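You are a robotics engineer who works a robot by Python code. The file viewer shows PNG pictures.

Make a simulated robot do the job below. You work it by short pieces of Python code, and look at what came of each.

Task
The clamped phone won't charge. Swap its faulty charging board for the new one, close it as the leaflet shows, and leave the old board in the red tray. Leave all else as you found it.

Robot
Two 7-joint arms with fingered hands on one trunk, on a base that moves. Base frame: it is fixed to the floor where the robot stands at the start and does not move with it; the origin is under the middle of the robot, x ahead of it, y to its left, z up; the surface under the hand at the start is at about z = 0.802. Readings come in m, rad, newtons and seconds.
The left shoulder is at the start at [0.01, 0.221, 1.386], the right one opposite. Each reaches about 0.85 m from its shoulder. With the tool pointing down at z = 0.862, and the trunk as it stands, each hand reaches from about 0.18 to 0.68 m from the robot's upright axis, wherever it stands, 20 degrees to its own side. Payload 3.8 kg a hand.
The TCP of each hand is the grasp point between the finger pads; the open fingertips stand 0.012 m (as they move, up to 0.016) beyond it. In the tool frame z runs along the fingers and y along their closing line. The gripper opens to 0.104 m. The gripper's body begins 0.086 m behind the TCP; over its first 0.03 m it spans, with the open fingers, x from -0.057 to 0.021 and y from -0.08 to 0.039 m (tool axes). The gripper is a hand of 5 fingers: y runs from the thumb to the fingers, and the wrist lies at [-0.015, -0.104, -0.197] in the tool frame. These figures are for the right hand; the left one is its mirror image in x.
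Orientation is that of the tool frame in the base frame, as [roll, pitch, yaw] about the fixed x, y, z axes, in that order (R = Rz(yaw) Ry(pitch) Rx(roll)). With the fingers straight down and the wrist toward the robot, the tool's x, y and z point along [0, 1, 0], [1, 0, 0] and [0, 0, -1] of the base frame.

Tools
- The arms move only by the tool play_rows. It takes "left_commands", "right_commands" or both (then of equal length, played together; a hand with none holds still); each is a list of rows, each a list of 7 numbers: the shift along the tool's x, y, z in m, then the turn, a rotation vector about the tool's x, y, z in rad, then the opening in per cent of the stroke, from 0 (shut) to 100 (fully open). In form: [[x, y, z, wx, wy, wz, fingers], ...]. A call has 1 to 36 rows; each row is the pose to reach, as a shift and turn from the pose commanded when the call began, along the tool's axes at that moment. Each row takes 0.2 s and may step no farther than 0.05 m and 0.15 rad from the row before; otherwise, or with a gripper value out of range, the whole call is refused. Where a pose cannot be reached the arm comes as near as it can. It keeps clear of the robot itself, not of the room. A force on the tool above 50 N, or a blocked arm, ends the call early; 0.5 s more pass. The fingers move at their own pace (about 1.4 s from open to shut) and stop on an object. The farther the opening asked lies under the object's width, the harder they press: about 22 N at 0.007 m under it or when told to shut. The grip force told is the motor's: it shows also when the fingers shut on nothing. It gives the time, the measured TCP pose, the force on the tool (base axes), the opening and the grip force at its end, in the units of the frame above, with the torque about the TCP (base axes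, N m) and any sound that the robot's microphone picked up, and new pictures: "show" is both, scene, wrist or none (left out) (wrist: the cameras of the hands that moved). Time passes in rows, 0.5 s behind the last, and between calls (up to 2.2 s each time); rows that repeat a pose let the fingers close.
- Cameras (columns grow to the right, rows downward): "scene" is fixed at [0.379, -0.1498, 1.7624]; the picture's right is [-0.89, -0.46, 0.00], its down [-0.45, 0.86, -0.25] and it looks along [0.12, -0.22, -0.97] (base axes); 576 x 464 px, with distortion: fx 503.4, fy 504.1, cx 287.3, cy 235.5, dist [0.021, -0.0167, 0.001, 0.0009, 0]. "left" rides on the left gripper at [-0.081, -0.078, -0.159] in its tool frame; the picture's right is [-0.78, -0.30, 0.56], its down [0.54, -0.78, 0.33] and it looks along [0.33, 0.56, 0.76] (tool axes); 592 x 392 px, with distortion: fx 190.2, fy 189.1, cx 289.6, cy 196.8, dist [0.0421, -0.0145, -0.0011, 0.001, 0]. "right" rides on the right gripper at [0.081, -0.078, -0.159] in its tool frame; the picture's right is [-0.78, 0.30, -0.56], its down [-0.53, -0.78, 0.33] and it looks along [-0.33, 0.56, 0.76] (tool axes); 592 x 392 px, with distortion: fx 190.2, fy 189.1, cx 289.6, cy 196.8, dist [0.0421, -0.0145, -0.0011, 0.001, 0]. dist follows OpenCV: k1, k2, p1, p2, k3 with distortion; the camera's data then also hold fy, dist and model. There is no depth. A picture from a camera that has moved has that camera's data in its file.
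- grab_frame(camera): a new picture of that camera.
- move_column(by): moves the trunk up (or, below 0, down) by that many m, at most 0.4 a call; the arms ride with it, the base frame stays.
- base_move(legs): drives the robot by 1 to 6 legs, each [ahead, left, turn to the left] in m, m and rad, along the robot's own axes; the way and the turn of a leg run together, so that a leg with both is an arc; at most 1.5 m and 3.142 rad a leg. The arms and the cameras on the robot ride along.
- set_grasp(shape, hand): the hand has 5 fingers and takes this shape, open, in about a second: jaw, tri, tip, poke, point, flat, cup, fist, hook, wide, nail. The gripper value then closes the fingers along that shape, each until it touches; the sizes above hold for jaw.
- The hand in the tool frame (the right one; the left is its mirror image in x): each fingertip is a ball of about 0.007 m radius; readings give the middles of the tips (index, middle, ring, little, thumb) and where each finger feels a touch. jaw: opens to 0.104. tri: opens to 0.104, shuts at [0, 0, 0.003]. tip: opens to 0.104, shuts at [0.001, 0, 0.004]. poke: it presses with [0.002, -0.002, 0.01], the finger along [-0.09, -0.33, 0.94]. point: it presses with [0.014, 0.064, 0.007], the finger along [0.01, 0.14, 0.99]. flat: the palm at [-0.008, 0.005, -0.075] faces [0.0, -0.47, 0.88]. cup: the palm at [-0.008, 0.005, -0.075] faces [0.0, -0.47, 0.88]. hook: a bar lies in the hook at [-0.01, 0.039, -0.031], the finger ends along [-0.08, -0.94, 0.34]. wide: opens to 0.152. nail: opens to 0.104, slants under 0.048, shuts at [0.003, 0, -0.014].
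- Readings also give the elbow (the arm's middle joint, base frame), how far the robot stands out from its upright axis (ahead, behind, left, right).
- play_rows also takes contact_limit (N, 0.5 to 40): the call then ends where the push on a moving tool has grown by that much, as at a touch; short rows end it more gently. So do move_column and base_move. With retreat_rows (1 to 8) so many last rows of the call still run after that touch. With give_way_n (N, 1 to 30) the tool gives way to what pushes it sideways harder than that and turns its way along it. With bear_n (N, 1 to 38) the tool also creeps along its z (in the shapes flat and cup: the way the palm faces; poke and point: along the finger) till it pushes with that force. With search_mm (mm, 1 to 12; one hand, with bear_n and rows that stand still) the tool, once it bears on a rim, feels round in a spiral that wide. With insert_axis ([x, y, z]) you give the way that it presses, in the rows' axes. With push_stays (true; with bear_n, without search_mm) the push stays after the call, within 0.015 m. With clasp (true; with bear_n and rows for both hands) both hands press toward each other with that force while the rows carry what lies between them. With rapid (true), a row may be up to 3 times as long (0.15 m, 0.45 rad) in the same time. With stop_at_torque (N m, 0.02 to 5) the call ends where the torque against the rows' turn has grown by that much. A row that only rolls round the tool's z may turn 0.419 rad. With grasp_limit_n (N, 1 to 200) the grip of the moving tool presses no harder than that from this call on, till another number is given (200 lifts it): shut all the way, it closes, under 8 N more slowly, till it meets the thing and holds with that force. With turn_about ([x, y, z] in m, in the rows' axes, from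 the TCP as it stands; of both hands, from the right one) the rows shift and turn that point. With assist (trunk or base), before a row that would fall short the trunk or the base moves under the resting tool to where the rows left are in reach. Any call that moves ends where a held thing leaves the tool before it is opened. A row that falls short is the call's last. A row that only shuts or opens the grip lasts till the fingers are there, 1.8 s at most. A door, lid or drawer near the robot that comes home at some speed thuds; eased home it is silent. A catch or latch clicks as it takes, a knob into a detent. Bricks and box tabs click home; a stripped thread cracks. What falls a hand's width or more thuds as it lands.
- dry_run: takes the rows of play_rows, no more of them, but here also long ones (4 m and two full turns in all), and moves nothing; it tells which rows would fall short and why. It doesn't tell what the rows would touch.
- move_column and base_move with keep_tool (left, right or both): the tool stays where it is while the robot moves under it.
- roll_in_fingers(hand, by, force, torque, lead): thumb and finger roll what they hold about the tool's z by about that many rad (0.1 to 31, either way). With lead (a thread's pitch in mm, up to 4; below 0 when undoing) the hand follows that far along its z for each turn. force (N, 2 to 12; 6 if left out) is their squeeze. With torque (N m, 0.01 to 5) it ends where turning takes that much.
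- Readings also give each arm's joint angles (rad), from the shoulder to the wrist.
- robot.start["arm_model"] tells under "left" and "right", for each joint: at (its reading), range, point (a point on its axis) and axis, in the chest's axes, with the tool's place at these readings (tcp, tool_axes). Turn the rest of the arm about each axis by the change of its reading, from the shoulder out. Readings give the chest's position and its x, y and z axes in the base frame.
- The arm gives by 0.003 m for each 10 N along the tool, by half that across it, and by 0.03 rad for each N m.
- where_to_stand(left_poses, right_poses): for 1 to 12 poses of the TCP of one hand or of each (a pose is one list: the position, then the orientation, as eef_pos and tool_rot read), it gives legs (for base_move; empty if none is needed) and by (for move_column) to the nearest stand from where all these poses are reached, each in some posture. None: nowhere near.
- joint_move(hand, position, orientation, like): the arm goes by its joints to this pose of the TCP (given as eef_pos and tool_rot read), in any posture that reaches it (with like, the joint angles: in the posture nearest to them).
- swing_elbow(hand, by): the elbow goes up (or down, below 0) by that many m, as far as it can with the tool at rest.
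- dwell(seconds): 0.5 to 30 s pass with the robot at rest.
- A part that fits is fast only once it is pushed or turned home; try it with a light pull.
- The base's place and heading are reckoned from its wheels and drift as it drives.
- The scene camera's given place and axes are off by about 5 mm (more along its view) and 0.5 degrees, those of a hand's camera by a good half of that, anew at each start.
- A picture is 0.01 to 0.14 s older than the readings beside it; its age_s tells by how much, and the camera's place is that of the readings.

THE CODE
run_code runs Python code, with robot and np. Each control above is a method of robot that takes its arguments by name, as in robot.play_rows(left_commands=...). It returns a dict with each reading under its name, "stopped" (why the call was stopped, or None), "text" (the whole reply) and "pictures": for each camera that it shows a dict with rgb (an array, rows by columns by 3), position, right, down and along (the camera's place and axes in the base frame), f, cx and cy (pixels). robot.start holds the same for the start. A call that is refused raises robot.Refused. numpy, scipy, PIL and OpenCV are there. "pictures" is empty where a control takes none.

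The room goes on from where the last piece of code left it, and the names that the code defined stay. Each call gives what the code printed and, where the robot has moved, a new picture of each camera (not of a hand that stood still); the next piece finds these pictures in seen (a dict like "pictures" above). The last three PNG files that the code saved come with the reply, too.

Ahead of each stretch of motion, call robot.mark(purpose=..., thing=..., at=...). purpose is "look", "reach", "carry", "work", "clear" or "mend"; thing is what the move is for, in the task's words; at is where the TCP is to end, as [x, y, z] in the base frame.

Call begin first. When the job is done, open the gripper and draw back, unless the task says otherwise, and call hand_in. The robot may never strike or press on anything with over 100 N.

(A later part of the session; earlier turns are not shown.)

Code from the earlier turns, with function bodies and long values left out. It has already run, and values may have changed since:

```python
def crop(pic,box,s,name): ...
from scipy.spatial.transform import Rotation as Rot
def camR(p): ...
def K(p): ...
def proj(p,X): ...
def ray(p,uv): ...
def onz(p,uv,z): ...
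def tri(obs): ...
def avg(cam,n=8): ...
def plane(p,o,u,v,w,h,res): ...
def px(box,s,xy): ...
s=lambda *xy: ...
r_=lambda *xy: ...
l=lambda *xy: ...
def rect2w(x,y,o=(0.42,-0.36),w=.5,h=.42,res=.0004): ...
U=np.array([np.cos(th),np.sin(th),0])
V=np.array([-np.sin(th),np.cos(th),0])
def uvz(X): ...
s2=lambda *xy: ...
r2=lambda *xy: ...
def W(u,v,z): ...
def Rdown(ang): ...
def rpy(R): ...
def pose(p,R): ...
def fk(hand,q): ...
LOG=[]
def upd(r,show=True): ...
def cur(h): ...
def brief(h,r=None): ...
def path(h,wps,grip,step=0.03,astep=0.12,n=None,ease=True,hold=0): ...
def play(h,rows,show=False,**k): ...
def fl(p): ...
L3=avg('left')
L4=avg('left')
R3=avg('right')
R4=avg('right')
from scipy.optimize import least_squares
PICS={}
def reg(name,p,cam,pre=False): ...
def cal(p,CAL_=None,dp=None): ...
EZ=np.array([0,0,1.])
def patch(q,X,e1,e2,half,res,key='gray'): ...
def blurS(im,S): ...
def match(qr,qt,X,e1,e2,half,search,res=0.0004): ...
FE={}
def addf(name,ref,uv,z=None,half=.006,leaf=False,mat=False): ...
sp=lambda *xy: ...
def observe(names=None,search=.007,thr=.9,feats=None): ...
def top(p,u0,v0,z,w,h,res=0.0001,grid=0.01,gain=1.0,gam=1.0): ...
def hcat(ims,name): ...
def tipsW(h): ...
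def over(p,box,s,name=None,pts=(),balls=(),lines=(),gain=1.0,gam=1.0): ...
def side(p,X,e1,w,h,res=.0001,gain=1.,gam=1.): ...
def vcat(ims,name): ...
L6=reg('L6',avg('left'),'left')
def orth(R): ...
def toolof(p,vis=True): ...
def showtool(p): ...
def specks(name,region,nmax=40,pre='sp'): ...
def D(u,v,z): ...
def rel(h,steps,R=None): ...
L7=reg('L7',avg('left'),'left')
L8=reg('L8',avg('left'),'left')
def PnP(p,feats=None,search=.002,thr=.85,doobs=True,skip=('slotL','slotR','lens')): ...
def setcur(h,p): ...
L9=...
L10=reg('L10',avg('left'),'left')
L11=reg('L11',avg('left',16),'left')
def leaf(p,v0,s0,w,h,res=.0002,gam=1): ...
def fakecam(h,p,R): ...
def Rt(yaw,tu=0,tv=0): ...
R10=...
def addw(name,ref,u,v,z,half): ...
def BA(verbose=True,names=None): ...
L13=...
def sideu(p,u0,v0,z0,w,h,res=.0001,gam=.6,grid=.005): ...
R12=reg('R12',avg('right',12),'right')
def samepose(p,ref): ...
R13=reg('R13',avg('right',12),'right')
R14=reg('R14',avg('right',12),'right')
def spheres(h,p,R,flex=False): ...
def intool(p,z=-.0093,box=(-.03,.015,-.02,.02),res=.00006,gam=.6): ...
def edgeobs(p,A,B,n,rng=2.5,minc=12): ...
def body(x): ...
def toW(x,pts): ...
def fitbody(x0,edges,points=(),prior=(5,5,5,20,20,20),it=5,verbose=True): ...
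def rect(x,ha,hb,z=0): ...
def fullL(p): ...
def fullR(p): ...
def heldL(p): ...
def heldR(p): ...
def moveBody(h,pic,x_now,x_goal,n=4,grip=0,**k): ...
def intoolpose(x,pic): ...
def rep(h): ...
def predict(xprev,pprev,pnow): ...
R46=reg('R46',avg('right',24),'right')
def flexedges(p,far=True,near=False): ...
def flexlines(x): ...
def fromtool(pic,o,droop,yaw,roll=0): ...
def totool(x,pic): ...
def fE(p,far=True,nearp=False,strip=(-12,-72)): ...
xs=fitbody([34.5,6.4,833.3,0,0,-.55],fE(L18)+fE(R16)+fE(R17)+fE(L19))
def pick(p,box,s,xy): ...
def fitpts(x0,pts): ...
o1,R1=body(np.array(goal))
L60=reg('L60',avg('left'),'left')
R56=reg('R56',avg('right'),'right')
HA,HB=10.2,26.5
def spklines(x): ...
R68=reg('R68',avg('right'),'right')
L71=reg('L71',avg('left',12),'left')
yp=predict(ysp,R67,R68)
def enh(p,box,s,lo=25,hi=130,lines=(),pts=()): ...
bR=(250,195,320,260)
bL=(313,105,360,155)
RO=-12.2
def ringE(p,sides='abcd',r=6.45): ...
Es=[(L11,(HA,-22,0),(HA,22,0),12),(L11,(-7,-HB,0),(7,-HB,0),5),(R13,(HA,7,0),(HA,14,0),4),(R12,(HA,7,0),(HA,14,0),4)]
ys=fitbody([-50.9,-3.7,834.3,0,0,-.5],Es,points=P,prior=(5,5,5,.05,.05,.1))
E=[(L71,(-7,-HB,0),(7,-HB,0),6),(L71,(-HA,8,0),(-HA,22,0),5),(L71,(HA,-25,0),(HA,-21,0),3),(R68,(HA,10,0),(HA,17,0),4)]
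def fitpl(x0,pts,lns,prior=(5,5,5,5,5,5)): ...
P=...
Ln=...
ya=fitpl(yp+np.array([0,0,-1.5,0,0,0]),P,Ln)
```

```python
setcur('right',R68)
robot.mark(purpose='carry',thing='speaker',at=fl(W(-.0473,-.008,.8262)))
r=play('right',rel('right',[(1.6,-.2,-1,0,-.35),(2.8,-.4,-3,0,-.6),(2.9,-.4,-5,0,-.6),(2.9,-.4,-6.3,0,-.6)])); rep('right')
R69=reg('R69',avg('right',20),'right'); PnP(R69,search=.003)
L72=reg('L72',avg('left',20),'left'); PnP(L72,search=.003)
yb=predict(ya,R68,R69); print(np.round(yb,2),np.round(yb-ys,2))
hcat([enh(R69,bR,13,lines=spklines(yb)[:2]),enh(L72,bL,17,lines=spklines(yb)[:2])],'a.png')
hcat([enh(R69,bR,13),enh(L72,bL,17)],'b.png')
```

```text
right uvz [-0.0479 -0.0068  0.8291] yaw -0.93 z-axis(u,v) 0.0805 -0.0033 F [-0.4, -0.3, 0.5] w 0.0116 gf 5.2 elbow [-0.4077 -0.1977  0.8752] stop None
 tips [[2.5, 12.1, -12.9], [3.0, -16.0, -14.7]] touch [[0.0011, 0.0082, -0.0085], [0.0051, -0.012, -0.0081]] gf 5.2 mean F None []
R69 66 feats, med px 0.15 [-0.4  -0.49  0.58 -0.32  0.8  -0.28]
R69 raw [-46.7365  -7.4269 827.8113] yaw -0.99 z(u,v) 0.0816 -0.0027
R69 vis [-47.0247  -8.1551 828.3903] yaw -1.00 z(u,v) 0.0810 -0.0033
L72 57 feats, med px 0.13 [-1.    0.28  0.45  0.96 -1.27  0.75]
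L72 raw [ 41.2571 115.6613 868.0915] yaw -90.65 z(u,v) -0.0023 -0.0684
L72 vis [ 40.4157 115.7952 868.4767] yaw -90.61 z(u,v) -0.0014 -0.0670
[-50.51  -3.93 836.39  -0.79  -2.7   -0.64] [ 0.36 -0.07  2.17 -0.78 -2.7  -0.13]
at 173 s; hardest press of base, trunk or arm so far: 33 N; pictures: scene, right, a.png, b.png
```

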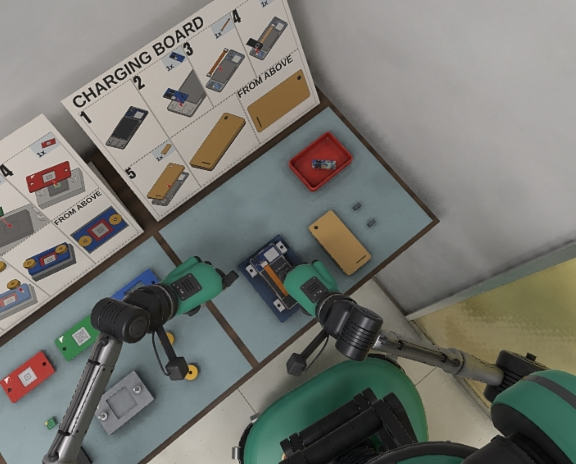

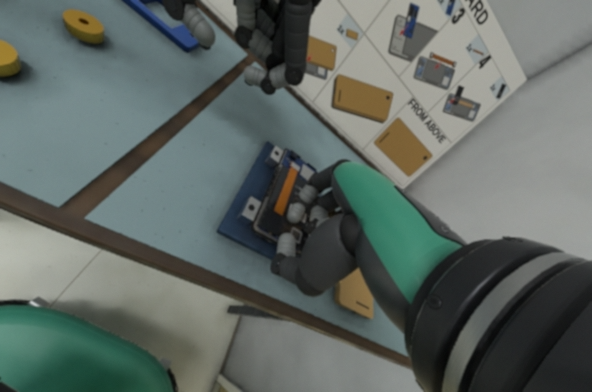

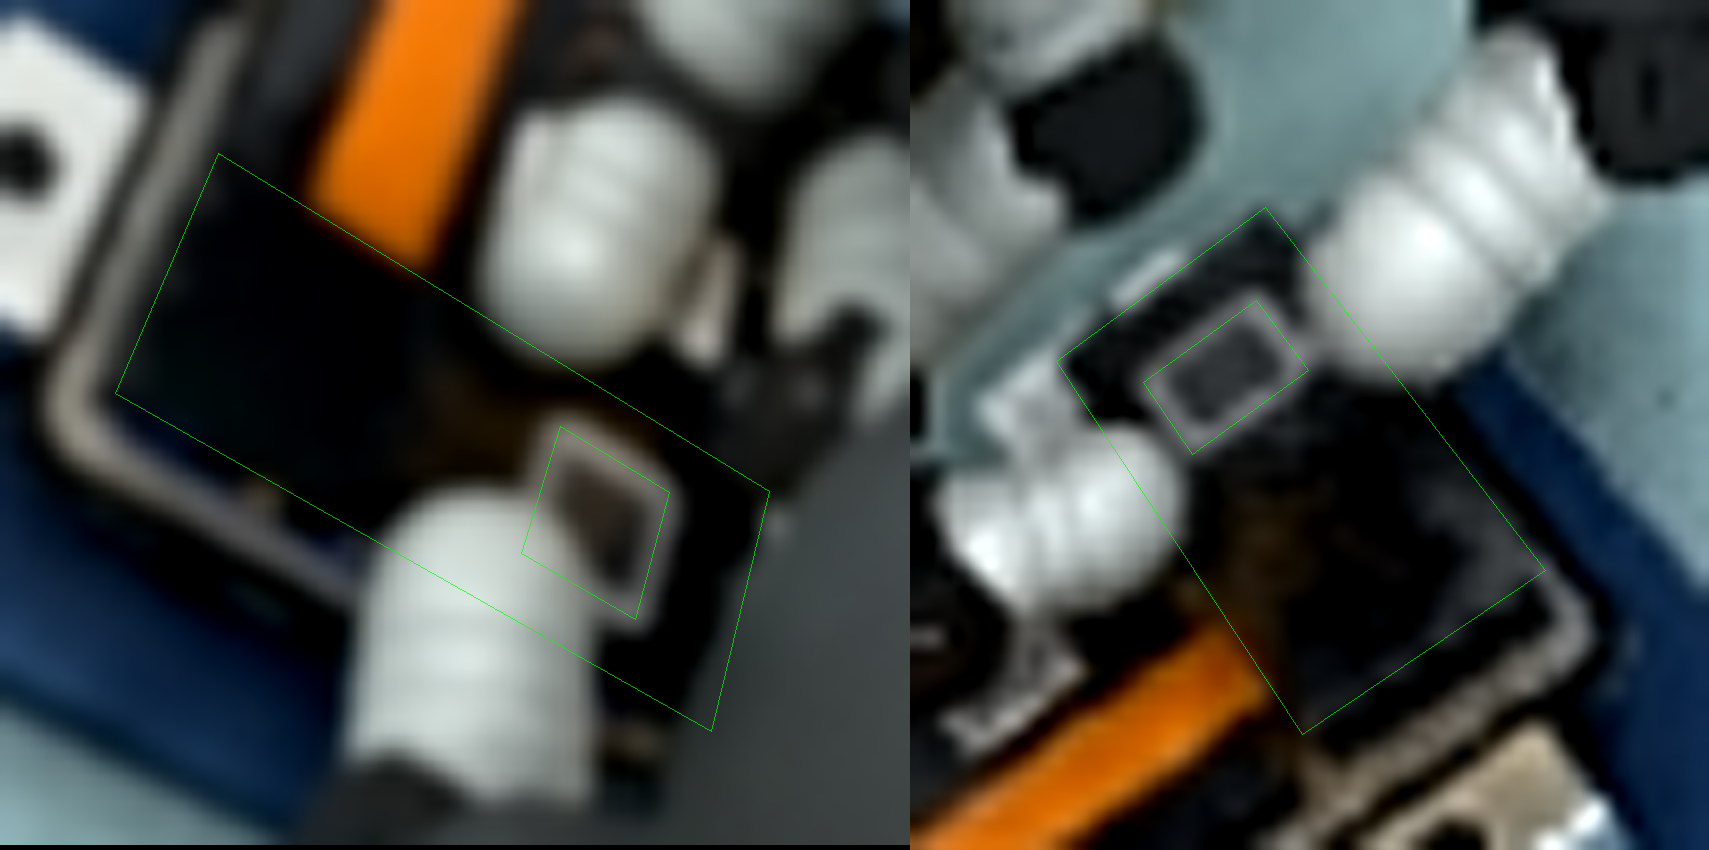

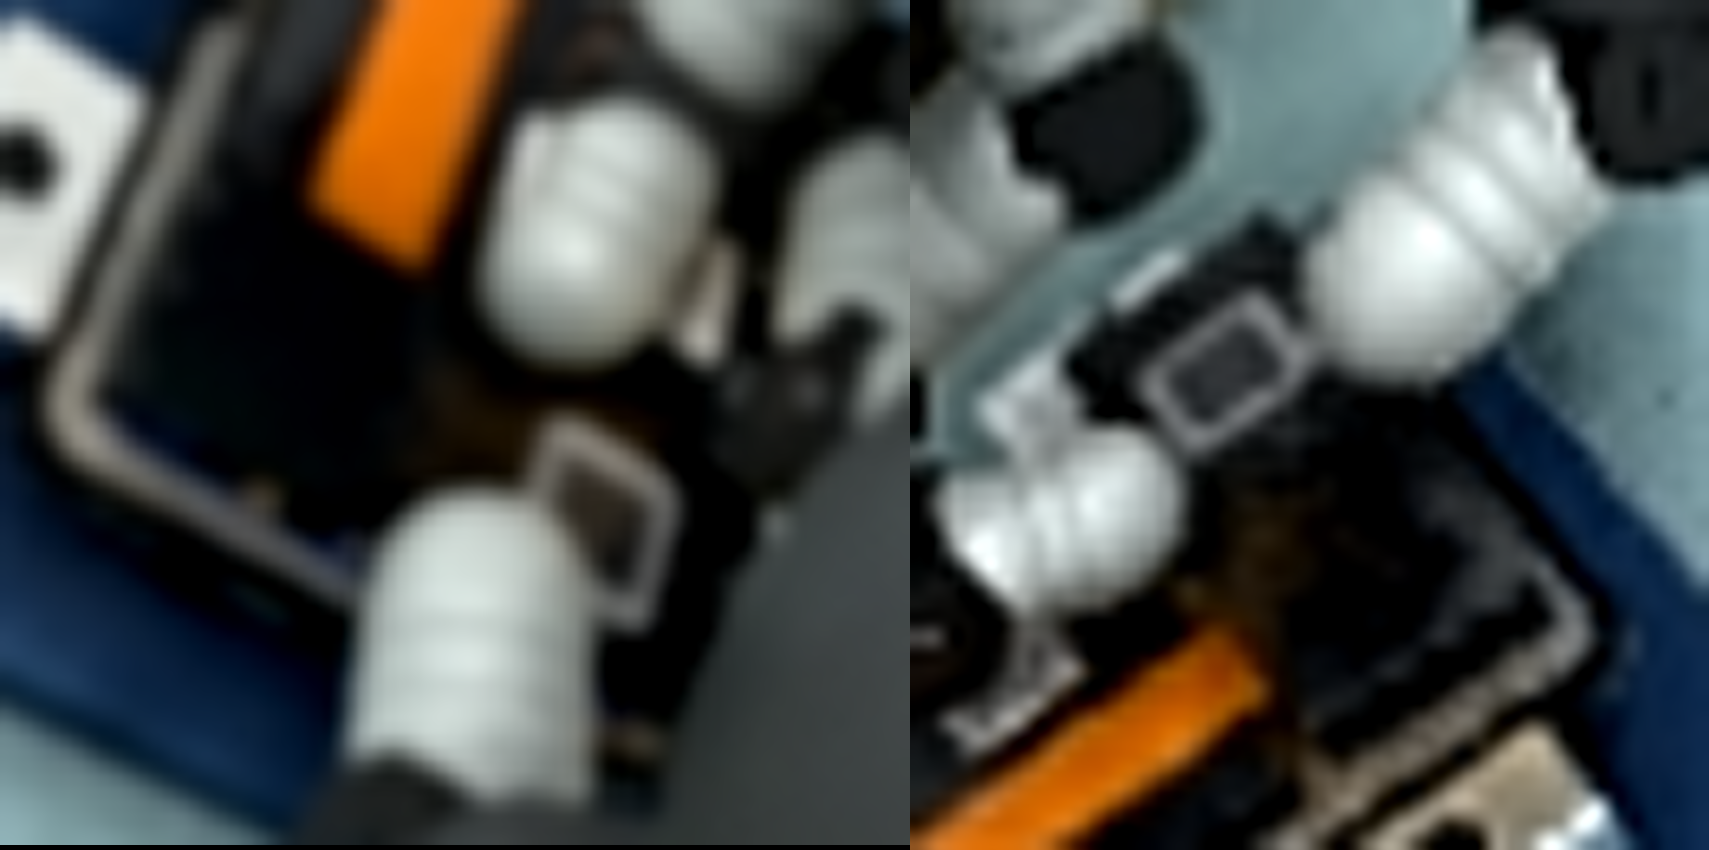

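```python
setcur('right',R69)
robot.mark(purpose='work',thing='speaker',at=fl(W(-.0473,-.008,.825)))
st=[(-.3,0,-1.0,0)]+[(-.3,0,-1.8-.7*i,0) for i in range(9)]
r=play('right',rel('right',st),contact_limit=7); rep('right')
R70=reg('R70',avg('right',20),'right'); PnP(R70,search=.003)
L73=reg('L73',avg('left',20),'left'); PnP(L73,search=.003)
hcat([enh(R70,bR,13,lines=spklines(ys)[:2]),enh(L73,bL,17,lines=spklines(ys)[:2])],'a.png')
```

```text
right uvz [-0.0482 -0.0075  0.8262] yaw -0.93 z-axis(u,v) 0.0785 -0.0033 F [-2.7, 0.4, 1.2] w 0.0115 gf 4.8 elbow [-0.4073 -0.1977  0.8762] stop stopped in row 8 (right hand): the force on the tool changed by as much as was asked; the commanded pose now lies on the row's line, as far along as the tool got
 tips [[2.5, 12.1, -12.9], [3.4, -14.4, -15.2]] touch [[0.0012, 0.0092, -0.0067], [0.0032, -0.0122, -0.0092]] gf 4.8 mean F None ['heard: snap']
R70 58 feats, med px 0.11 [-0.09 -0.28  1.29 -0.26 -0.16  0.73]
R70 raw [-47.8782  -7.8253 824.4266] yaw -1.02 z(u,v) 0.0784 -0.0040
R70 vis [-47.7556  -8.0783 825.7482] yaw -0.98 z(u,v) 0.0787 -0.0041
L73 56 feats, med px 0.14 [ 0.22 -1.57 -0.67  1.07 -0.27  1.09]
L73 raw [ 38.8686 116.8134 869.6018] yaw -90.68 z(u,v) -0.0008 -0.0683
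L73 vis [ 39.764  115.7221 868.816 ] yaw -90.61 z(u,v) -0.0009 -0.0672
at 175 s; hardest press of base, trunk or arm so far: 33 N; pictures: scene, a.png
```

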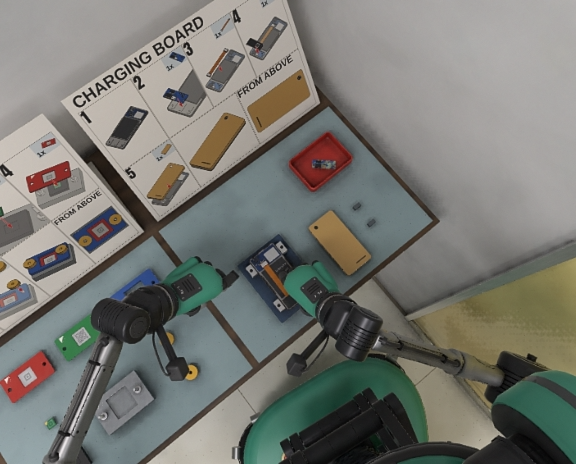

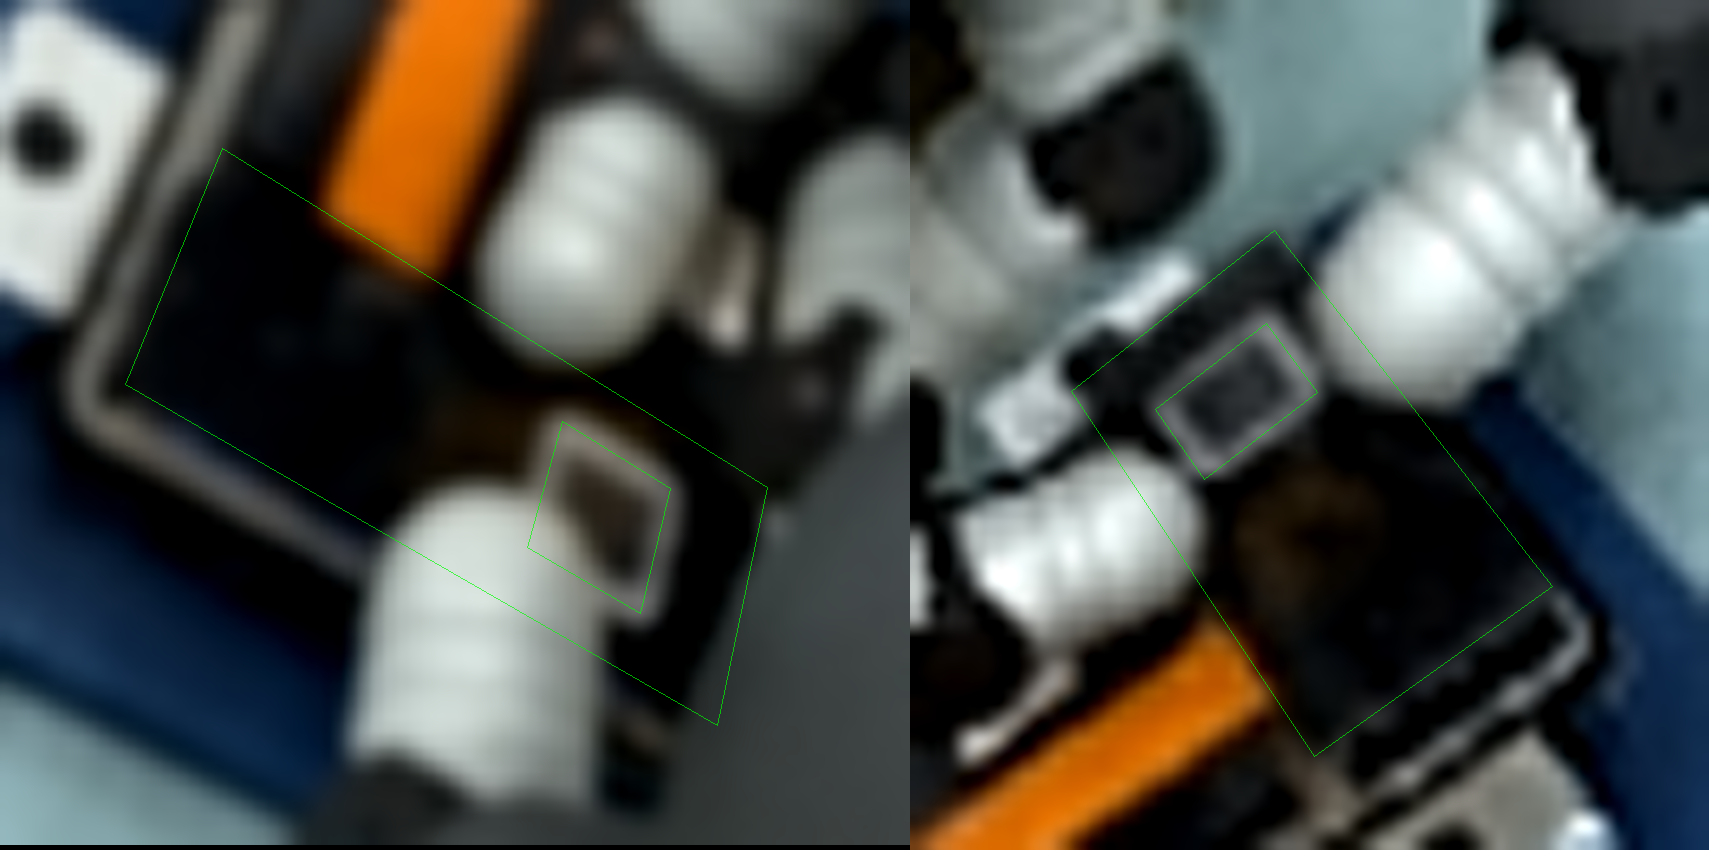

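```python
for i in range(2,17):
    r=LOG[i]; Rr=Rot.from_euler('xyz',r['right_tool_rot']).as_matrix()
    print(i,r.get('clock'),'L',np.round(uvz(r['left_eef_pos'])[0]*1e3,1),r['left_wrist_force'],r['left_grip_width'],r['left_gripper_force'],r.get('left_shape'),[t for t in (r.get('left_touch') or []) if t],'| Relbow',np.round(uvz(r['right_elbow'])[0]*1e3),'yaw %.0f'%np.degrees(np.arctan2(Rr[:,1]@V,Rr[:,1]@U)),(r.get('stopped') or '')[:50])
hcat([over(p,(130,90,480,392),1.8,gam=.8) for p in (L7,L8,L10)],'a.png')
for p in (L6,L7,L8,L9,L10): showtool(p)
print([(k,np.round(uvz(f['X'])[0]*1e3,2),list(f['obs'])) for k,f in FE.items() if k in('lens','slotL','slotR')])
```

```text
2 10.9 L [ -0.5  74.5 990.6] [0.1, -0.3, 0.2] 0.1035 0.1 jaw [] | Relbow [-438. -185. 1100.] yaw 1 
3 14.8 L [  1.2  74.3 990. ] [-0.3, 0.1, -0.1] 0.1035 0.1 jaw [] | Relbow [-300. -228.  917.] yaw 1 
4 15.7 L [  0.8  74.7 988.4] [0.6, -0.4, -0.2] 0.1019 0.2 tri [] | Relbow [-300. -228.  917.] yaw 1 
5 17.4 L [ -1.5   3.3 896.4] [0.2, 0.6, 0.1] 0.0845 0.1 tri [] | Relbow [-300. -228.  917.] yaw 1 
6 19.1 L [ -2.4  -1.7 838. ] [-0.4, 0.5, -0.1] 0.0752 0.0 tri [] | Relbow [-300. -228.  917.] yaw 1 
7 21.2 L [ -2.3  -4.3 836.7] [-0.1, -0.8, 0.4] 0.0533 11.6 tri [[-0.0096, 0.0294, 0.0038], [0.0077, 0.0307, 0.004], [0.0, -0.0303, 0.0026]] | Relbow [-300. -228.  917.] yaw 1 
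8 23.4 L [ -0.6  -3.5 843.8] [-0.1, 0.4, 0.1] 0.0505 22.0 tri [[-0.0092, 0.0299, 0.0043], [0.0081, 0.0302, 0.0043], [0.0003, -0.0301, 0.0035]] | Relbow [-298. -228.  917.] yaw 1 
9 26.2 L [ -21.9 -139.   820.9] [-0.1, -0.1, -1.0] 0.0497 22.3 tri [[-0.0086, 0.0296, 0.0036], [0.0083, 0.0292, 0.0034], [-0.0004, -0.0299, 0.0026]] | Relbow [-299. -226.  919.] yaw 1 
10 28.0 L [ -20.4 -138.6  814.8] [-0.4, 0.1, 1.3] 0.0497 21.9 tri [[-0.0088, 0.0301, 0.0043], [0.0089, 0.0304, 0.0051], [0.0003, -0.0304, 0.003]] | Relbow [-299. -226.  919.] yaw 1 stopped in row 7 (left hand): the force on the too
11 29.5 L [ -20.5 -138.7  814.6] [-0.8, -0.5, 0.7] 0.0756 0.0 tri [[0.0135, 0.052, 0.0116]] | Relbow [-299. -226.  919.] yaw 1 
12 31.5 L [ 18.8 -74.2 856.3] [0.3, 0.5, 0.7] 0.0721 0.1 tri [] | Relbow [-299. -226.  919.] yaw 1 
13 32.4 L [ 18.7 -74.7 856.3] [0.5, 0.5, 0.6] 0.0918 0.0 nail [] | Relbow [-299. -226.  919.] yaw 1 
14 35.0 L [100.7  90.1 849. ] [0.6, 0.0, 0.4] 0.0269 0.4 nail [] | Relbow [-299. -228.  916.] yaw 1 
15 35.9 L [100.4  90.  848.9] [1.0, -0.3, 0.3] 0.0093 13.6 nail [] | Relbow [-299. -228.  916.] yaw 1 
16 39.1 L [100.5  90.  848.9] [-0.9, 0.1, -0.1] 0.021 0.0 nail [] | Relbow [-376. -216.  887.] yaw -0 
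L6 raw [ -2.3199  -2.7759 838.3792] yaw -90.40 z(u,v) 0.0010 0.0013
L6 vis [ -1.4493  -2.4277 838.0442] yaw -90.42 z(u,v) 0.0017 0.0014
L7 raw [ -2.076   -4.2604 836.1464] yaw -90.40 z(u,v) 0.0028 0.0010
L7 vis [ -1.7868  -4.1443 836.3055] yaw -90.42 z(u,v) 0.0022 0.0016
L8 raw [ -1.4348  -3.3567 843.1259] yaw -90.50 z(u,v) 0.0021 0.0031
L8 vis [ -1.3157  -3.7543 843.7939] yaw -90.44 z(u,v) 0.0025 0.0017
L9 raw [ -21.78   -138.5244  820.4176] yaw -90.42 z(u,v) -0.0063 -0.0028
L9 vis [ -21.9664 -139.0107  820.7769] yaw -90.46 z(u,v) -0.0063 -0.0026
L10 raw [ -19.91   -138.4423  814.7227] yaw -90.45 z(u,v) -0.0037 -0.0041
L10 vis [ -20.8541 -138.6818  814.3093] yaw -90.47 z(u,v) -0.0044 -0.0043
[('lens', array([ 50.57,  12.6 , 835.99]), ['S0', 'R0', 'L0', 'R1', 'R2', 'L2', 'L3', 'L4', 'R3']), ('slotL', array([-53.43,  -4.2 , 836.23]), ['S0', 'R0', 'R1', 'R2', 'L3', 'L4', 'R3', 'L5', 'R4', 'L6', 'R5']), ('slotR', array([-53.51, -24.17, 836.27]), ['S0', 'R0', 'R1', 'R2', 'L3', 'L4', 'R3', 'L5', 'R4', 'L6', 'R5'])]
at 175 s; hardest press of base, trunk or arm so far: 33 N; pictures: a.png
```

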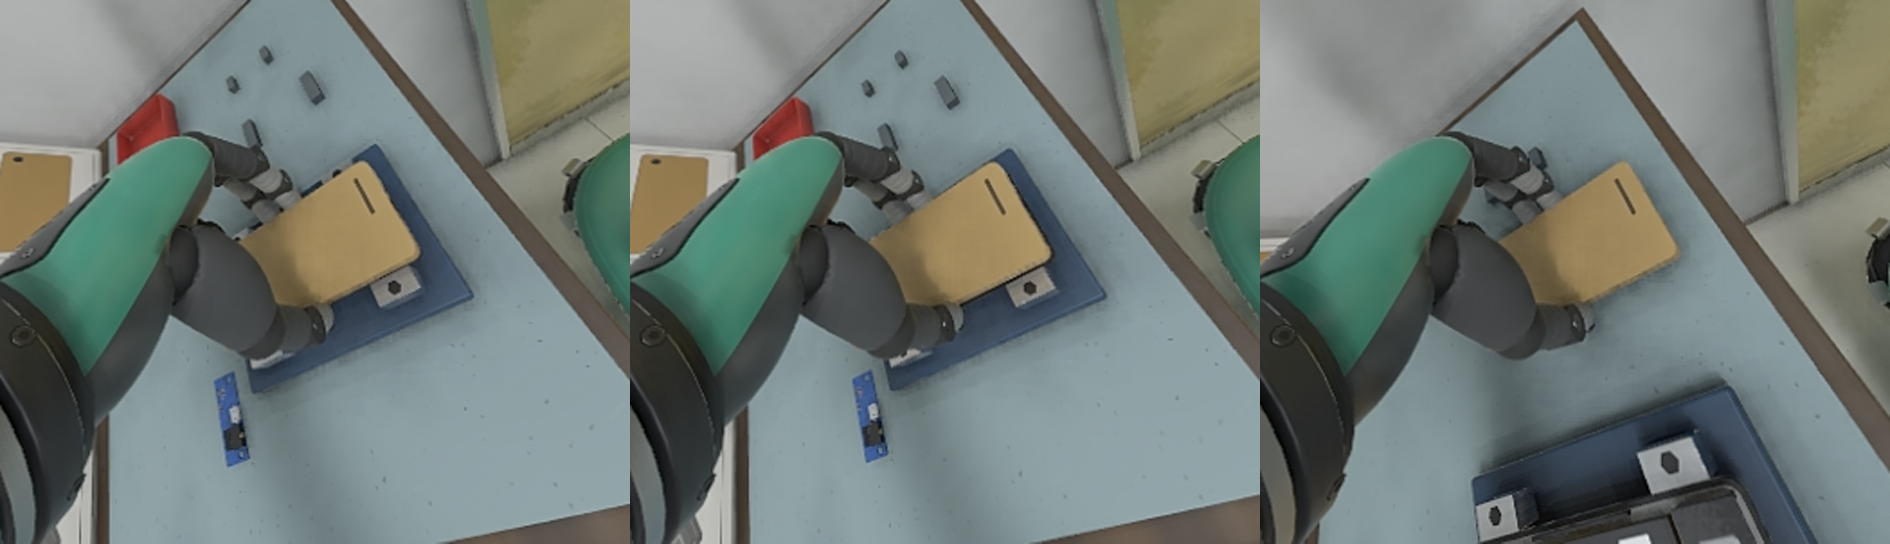

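```python
setcur('right',R70); p0,R0=cur('right')
PARK=(W(-.020,-.203,.998),Rt(0,0,0))
robot.mark(purpose='clear',thing='speaker',at=fl(PARK[0]))
r=play('right',rel('right',[(0,0,.6,20),(0,0,.6,27)])); rep('right')
rows=path('right',[(p0+EZ*.02,R0),(W(-.044,-.05,.895),Rt(0,3,0)),PARK],(27,60,.2,1),step=.032)
r=play('right',rows); rep('right')
R71=reg('R71',avg('right',12),'right'); PnP(R71,search=.003)
L74=reg('L74',avg('left',20),'left'); PnP(L74,search=.003)
over(L74,(270,105,380,200),9,'a.png',gam=.7,lines=spklines(ys)[:2]+flexlines(xs)[:3])
over(R71,(40,100,330,330),4,'b.png',gam=.8)
```

```text
right uvz [-0.0465 -0.0077  0.8266] yaw -0.93 z-axis(u,v) 0.0805 -0.0033 F [0.1, 0.2, -0.6] w 0.0292 gf 0.2 elbow [-0.4089 -0.196   0.8785] stop None
 tips [[2.0, 20.9, -14.3], [2.3, -22.7, -15.1]] touch [] gf 0.2 mean F None []
right uvz [-0.0238 -0.1843  0.9887] yaw -0.19 z-axis(u,v) 0.0056 0.0010 F [-0.1, 0.1, -0.4] w 0.0616 gf 0.1 elbow [-0.3291 -0.2758  0.9308] stop stopped in row 11 (right hand): the arm was blocked (forearm on something outside); the commanded pose is now the measured one
 tips [[0.0, 37.6, -3.2], [-0.3, -39.0, -3.9]] touch [] gf 0.1 mean F None ['the right forearm leant on something, up to 30 N']
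R71 62 feats, med px 0.11 [0.42 0.03 1.13 0.29 1.17 1.35]
R71 raw [ -24.4985 -185.4477  987.5043] yaw -0.07 z(u,v) 0.0086 0.0034
R71 vis [ -24.2056 -185.1776  988.5513] yaw 0.01 z(u,v) 0.0075 0.0032
L74 67 feats, med px 0.17 [ 0.08 -0.43  0.12 -0.2  -0.76 -0.72]
L74 raw [ 40.1338 116.8597 868.3435] yaw -90.55 z(u,v) -0.0020 -0.0678
L74 vis [ 40.4322 116.4594 868.5175] yaw -90.60 z(u,v) -0.0013 -0.0677
at 179 s; hardest press of base, trunk or arm so far: 33 N; pictures: scene, right, a.png, b.png
```

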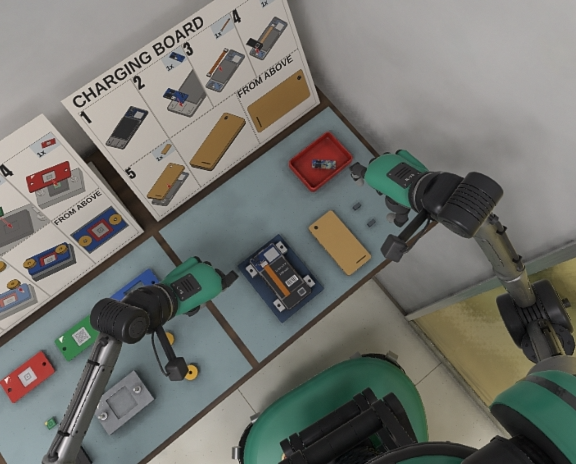

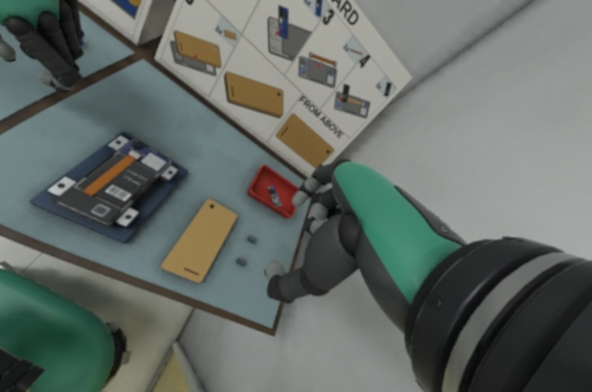

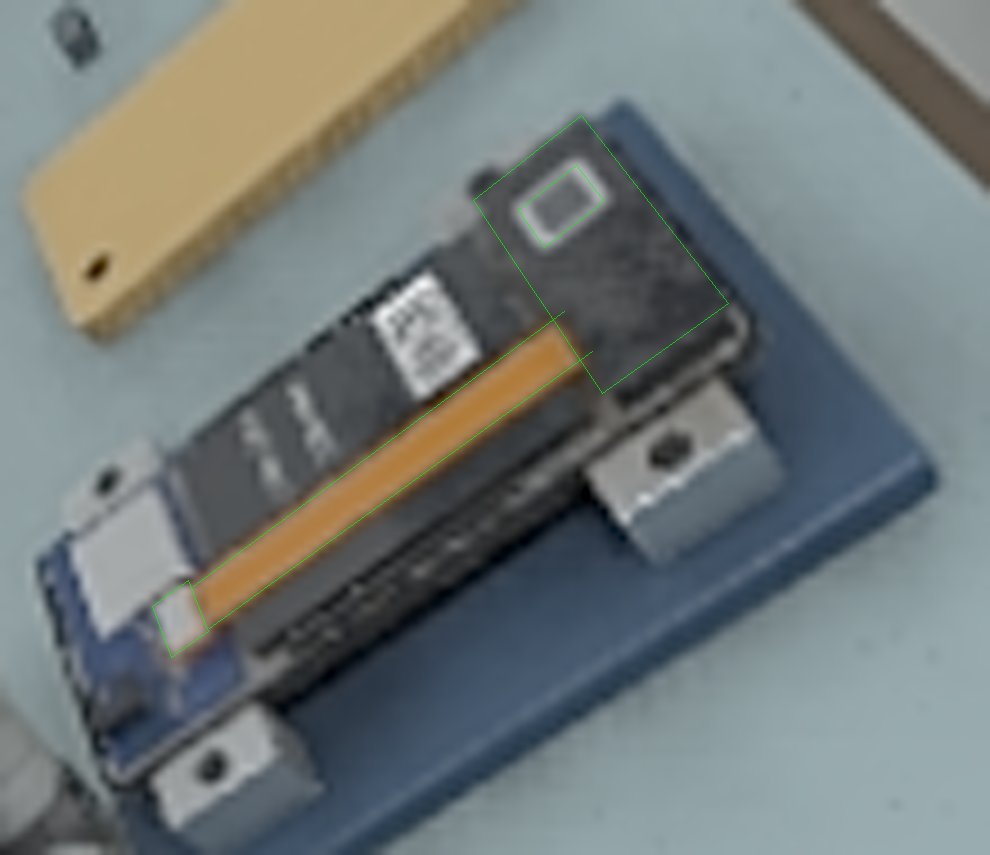

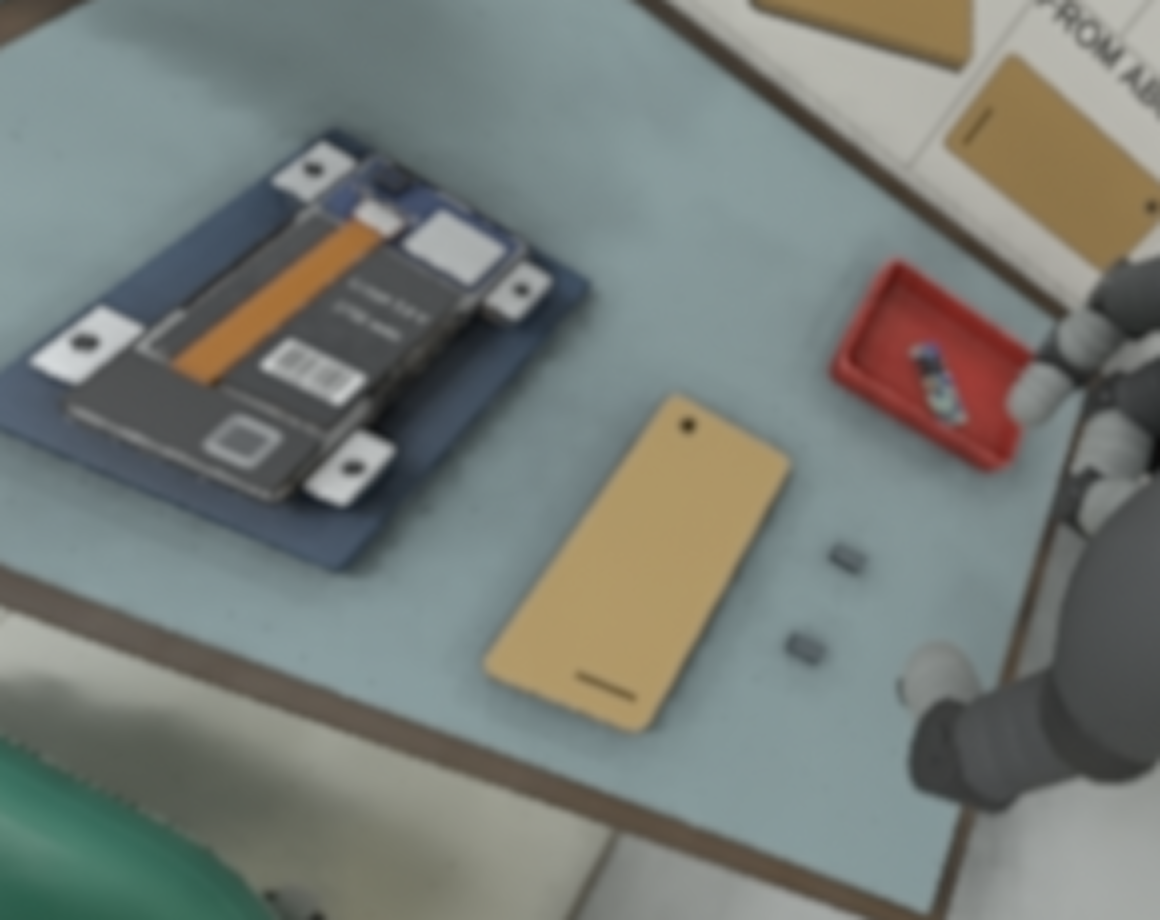

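```python
robot.mark(purpose='mend',thing='right elbow off the wall',at=fl(cur('right')[0]))
r=upd(robot.swing_elbow(hand='right',by=-.035),False); brief('right'); rep('right'); print(r['text'].split('\n')[-1])
R72=reg('R72',avg('right',16),'right'); PnP(R72,search=.003)
CA,CB=62.5,30.5
def covlines(x,z=0): return [rect(x,CA,CB,z),toW(x,[[-51.15,-.7,0],[-51.15,-20.7,0]])]
def covE(p,sides='lrnf',span=(-52,52)):
    S={'l':((span[0],CB,0),(span[1],CB,0),20),'r':((span[0],-CB,0),(span[1],-CB,0),20),'n':((-CA,-22,0),(-CA,22,0),10),'f':((CA,-22,0),(CA,22,0),10)}
    return [(p,)+S[k] for k in sides]
ims=[top(p,-.0205,-.1386,.8133,.08,.14,res=.00018,grid=.01,gam=.8) for p in (R72,R46,L10)]; hcat(ims,'a.png')
```

```text
right uvz [-0.0254 -0.1856  0.9889] yaw -0.02 z-axis(u,v) 0.0076 0.0050 F [0.5, -0.2, 1.3] w 0.062 gf 0.0 elbow [-0.3097 -0.2232  0.9068] stop None
 tips [[0.0, 37.6, -3.2], [-0.3, -39.0, -3.9]] touch [] gf 0.0 mean F None ['the right forearm leant on something, up to 6 N']
stops so far: 1
R72 65 feats, med px 0.10 [-0.02 -1.03  1.61  1.16 -0.02  1.1 ]
R72 raw [ -24.849  -185.3732  986.8024] yaw -0.05 z(u,v) 0.0078 0.0064
R72 vis [ -24.4411 -186.065   988.2947] yaw 0.02 z(u,v) 0.0073 0.0075
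at 180 s; hardest press of base, trunk or arm so far: 33 N; pictures: scene, a.png
```

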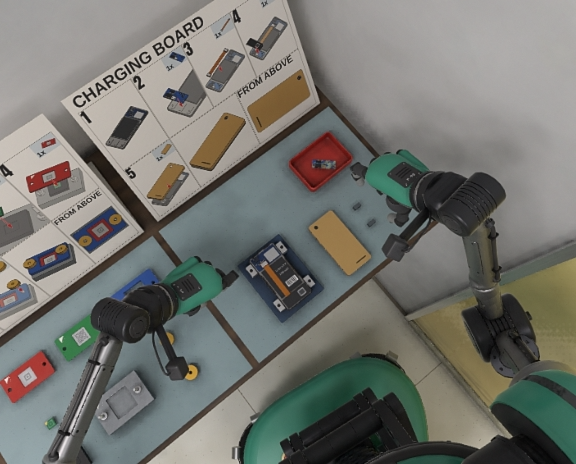

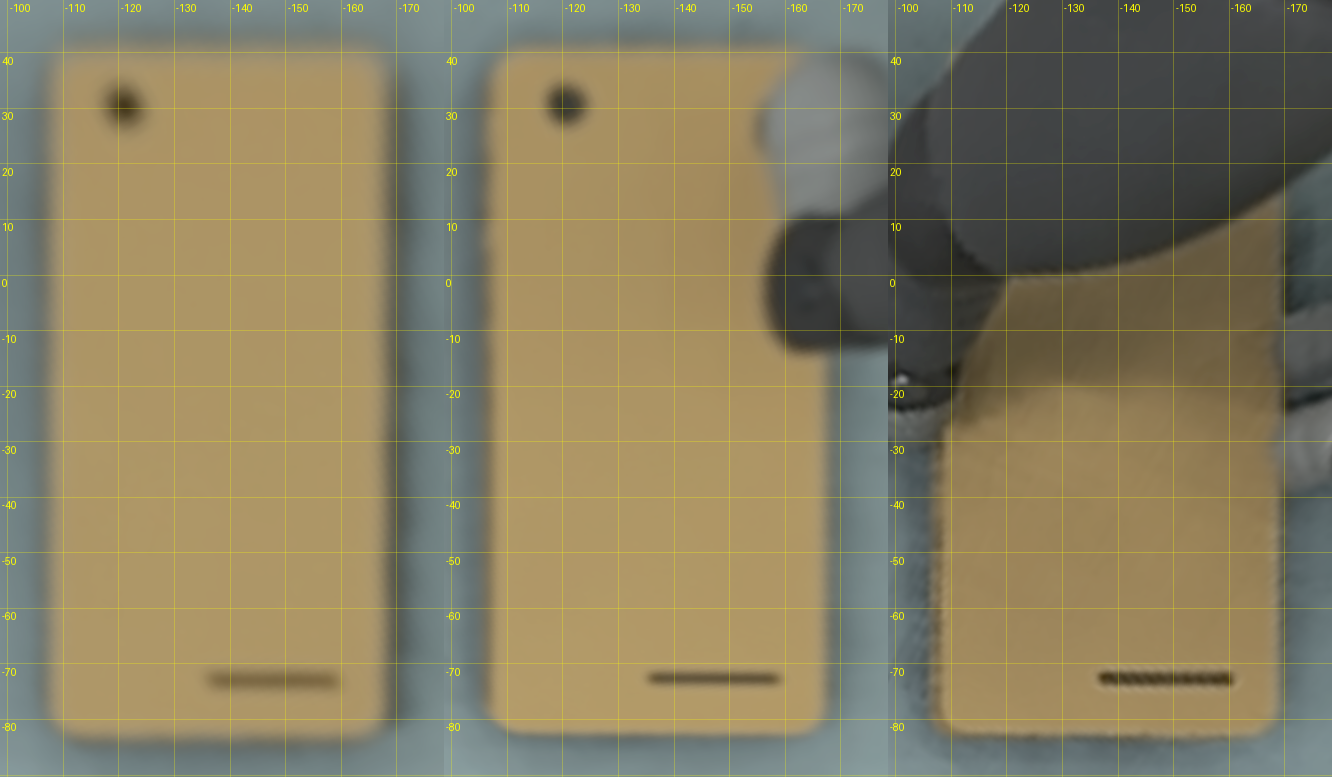

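```python
cs=fitbody([-2.3,-3.9,836.0,0,0,-.5],covE(R3)+covE(R4,'rn',(-52,-20))+covE(L4,'rn',(-52,-20))+covE(L6,'rn',(-52,-20))+covE(R1)+covE(L3,'rn',(-52,-20)),prior=(3,3,3,1,1,2))
cr=fitbody([-21,-137.8,813.3,0,0,-.3],covE(R72)+covE(R46,'ln')+covE(R46,'r',(-52,-5))+covE(R56,'l')+covE(L74,'rnf')+covE(L60,'rnf'),prior=(3,3,3,1,1,2))
hcat([over(R72,(150,185,255,295),6,lines=covlines(cr),gam=.8),over(L60,(250,75,355,185),6,lines=covlines(cr),gam=.8),over(L6,(270,165,380,275),6,lines=covlines(cs),gam=.8)],'a.png')
```

```text
Traceback (most recent call last):
  File "code125", line 1, in <module>
    cs=fitbody([-2.3,-3.9,836.0,0,0,-.5],covE(R3)+covE(R4,'rn',(-52,-20))+covE(L4,'rn',(-52,-20))+covE(L6,'rn',(-52,-20))+covE(R1)+covE(L3,'rn',(-52,-20)),prior=(3,3,3,1,1,2))
  File "code69", line 25, in fitbody
    o=edgeobs(p,A,B,n,rng=3 if k<2 else 2)
  File "code69", line 3, in edgeobs
    q=cal(p); out=[]; rgb=np.asarray(p['rgb'],np.float32); rng*= (1.6 if p['cam']=='right' else 1)
  File "code11", line 11, in cal
    c=(CAL_ or CAL); x=c[p['cam']]; R=camR(p); U_,_,Vt=np.linalg.svd(R); R=U_@Vt
                         ~^^^^^^^
IndexError: only integers, slices (`:`), ellipsis (`...`), numpy.newaxis (`None`) and integer or boolean arrays are valid indices
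at 180 s; hardest press of base, trunk or arm so far: 33 N; pictures: none, as the robot has not moved
```

```python
Q=PICS
cs=fitbody([-2.3,-3.9,836.0,0,0,-.5],covE(Q['R3'])+covE(Q['R4'],'rn',(-52,-20))+covE(Q['L4'],'rn',(-52,-20))+covE(Q['L6'],'rn',(-52,-20))+covE(Q['R1'])+covE(Q['L3'],'rn',(-52,-20)),prior=(3,3,3,1,1,2))
cr=fitbody([-21,-137.8,813.3,0,0,-.3],covE(R72)+covE(R46,'ln')+covE(R46,'r',(-52,-5))+covE(R56,'l')+covE(L74,'rnf')+covE(L60,'rnf'),prior=(3,3,3,1,1,2))
hcat([over(R72,(150,185,255,295),6,lines=covlines(cr),gam=.8),over(L60,(250,75,355,185),6,lines=covlines(cr),gam=.8),over(Q['L6'],(270,165,380,275),6,lines=covlines(cs),gam=.8)],'a.png')
```

```text
pose [ -1.54  -4.09 835.51  -0.32   0.21  -0.44] +- [0.04 0.06 0.09 0.21 0.13 0.08]
  res [0.05, 0.03, -0.08, 0.06, 0.06, -0.05, 0.05, -0.07, 0.01, 0.05, 0.12, 0.0, 0.03, 0.05, -0.11, -0.0]
pose [ -20.44 -138.26  810.68   -0.67    0.03   -0.21] +- [0.05 0.06 0.15 0.25 0.17 0.08]
  res [-0.21, 0.49, -0.12, 0.19, -0.11, 0.02, 0.29, -0.03, -0.11, -0.07, 0.15, -0.23, -0.13, 0.12]
at 180 s; hardest press of base, trunk or arm so far: 33 N; pictures: a.png
```

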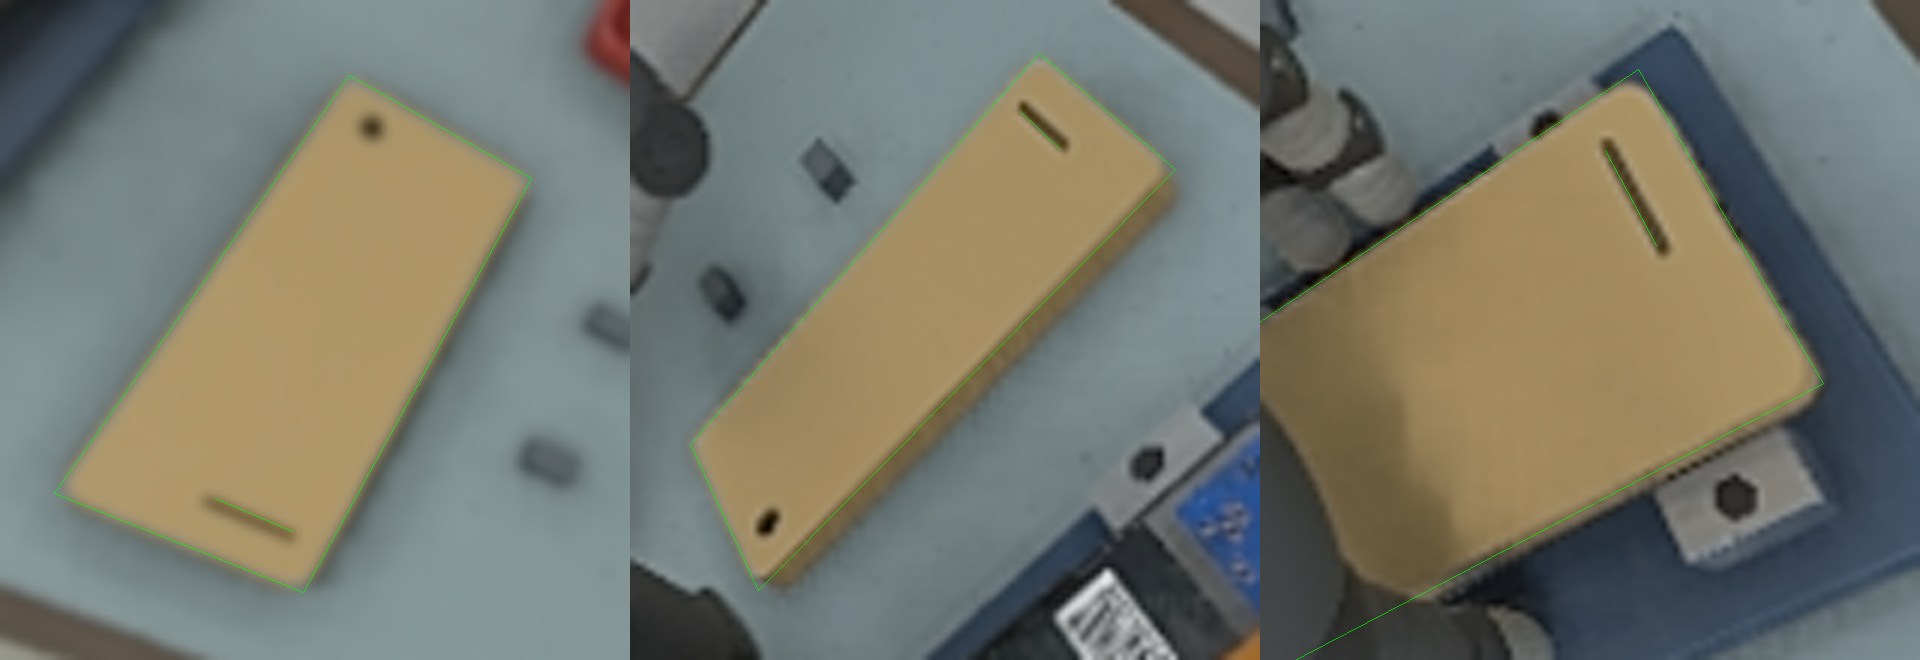

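```python
hcat([top(p,-.02,-.165,.806,.11,.11,res=.0002,grid=.01,gam=.8) for p in (R72,L60,Q['L7'])],'a.png')
for i in (6,7,8,10,11): print(np.round(np.array(LOG[i]['left_fingertips'])*1e3,1).tolist(),LOG[i]['left_grip_width'])
```

```text
[[-8.8, 44.0, 3.9], [9.7, 43.3, 4.0], [24.9, -6.9, -55.1], [36.8, -7.4, -63.0], [0.0, -44.2, 2.7]] 0.0752
[[-8.8, 35.1, 3.7], [8.3, 35.6, 4.0], [24.4, -7.2, -63.4], [35.6, -7.3, -68.7], [0.4, -35.1, 3.0]] 0.0533
[[-9.2, 34.3, 4.2], [8.2, 34.5, 4.3], [24.5, -4.3, -66.6], [36.9, -6.1, -71.4], [0.4, -35.1, 3.0]] 0.0505
[[-9.2, 34.3, 4.2], [8.2, 34.5, 4.3], [24.5, -4.3, -66.6], [36.9, -6.1, -71.4], [-1.3, -34.3, 2.7]] 0.0497
[[-9.1, 43.8, 4.4], [9.5, 51.2, 4.1], [24.9, -6.9, -58.2], [36.0, -8.6, -63.0], [0.3, -45.6, 2.7]] 0.0756
at 180 s; hardest press of base, trunk or arm so far: 33 N; pictures: a.png
```

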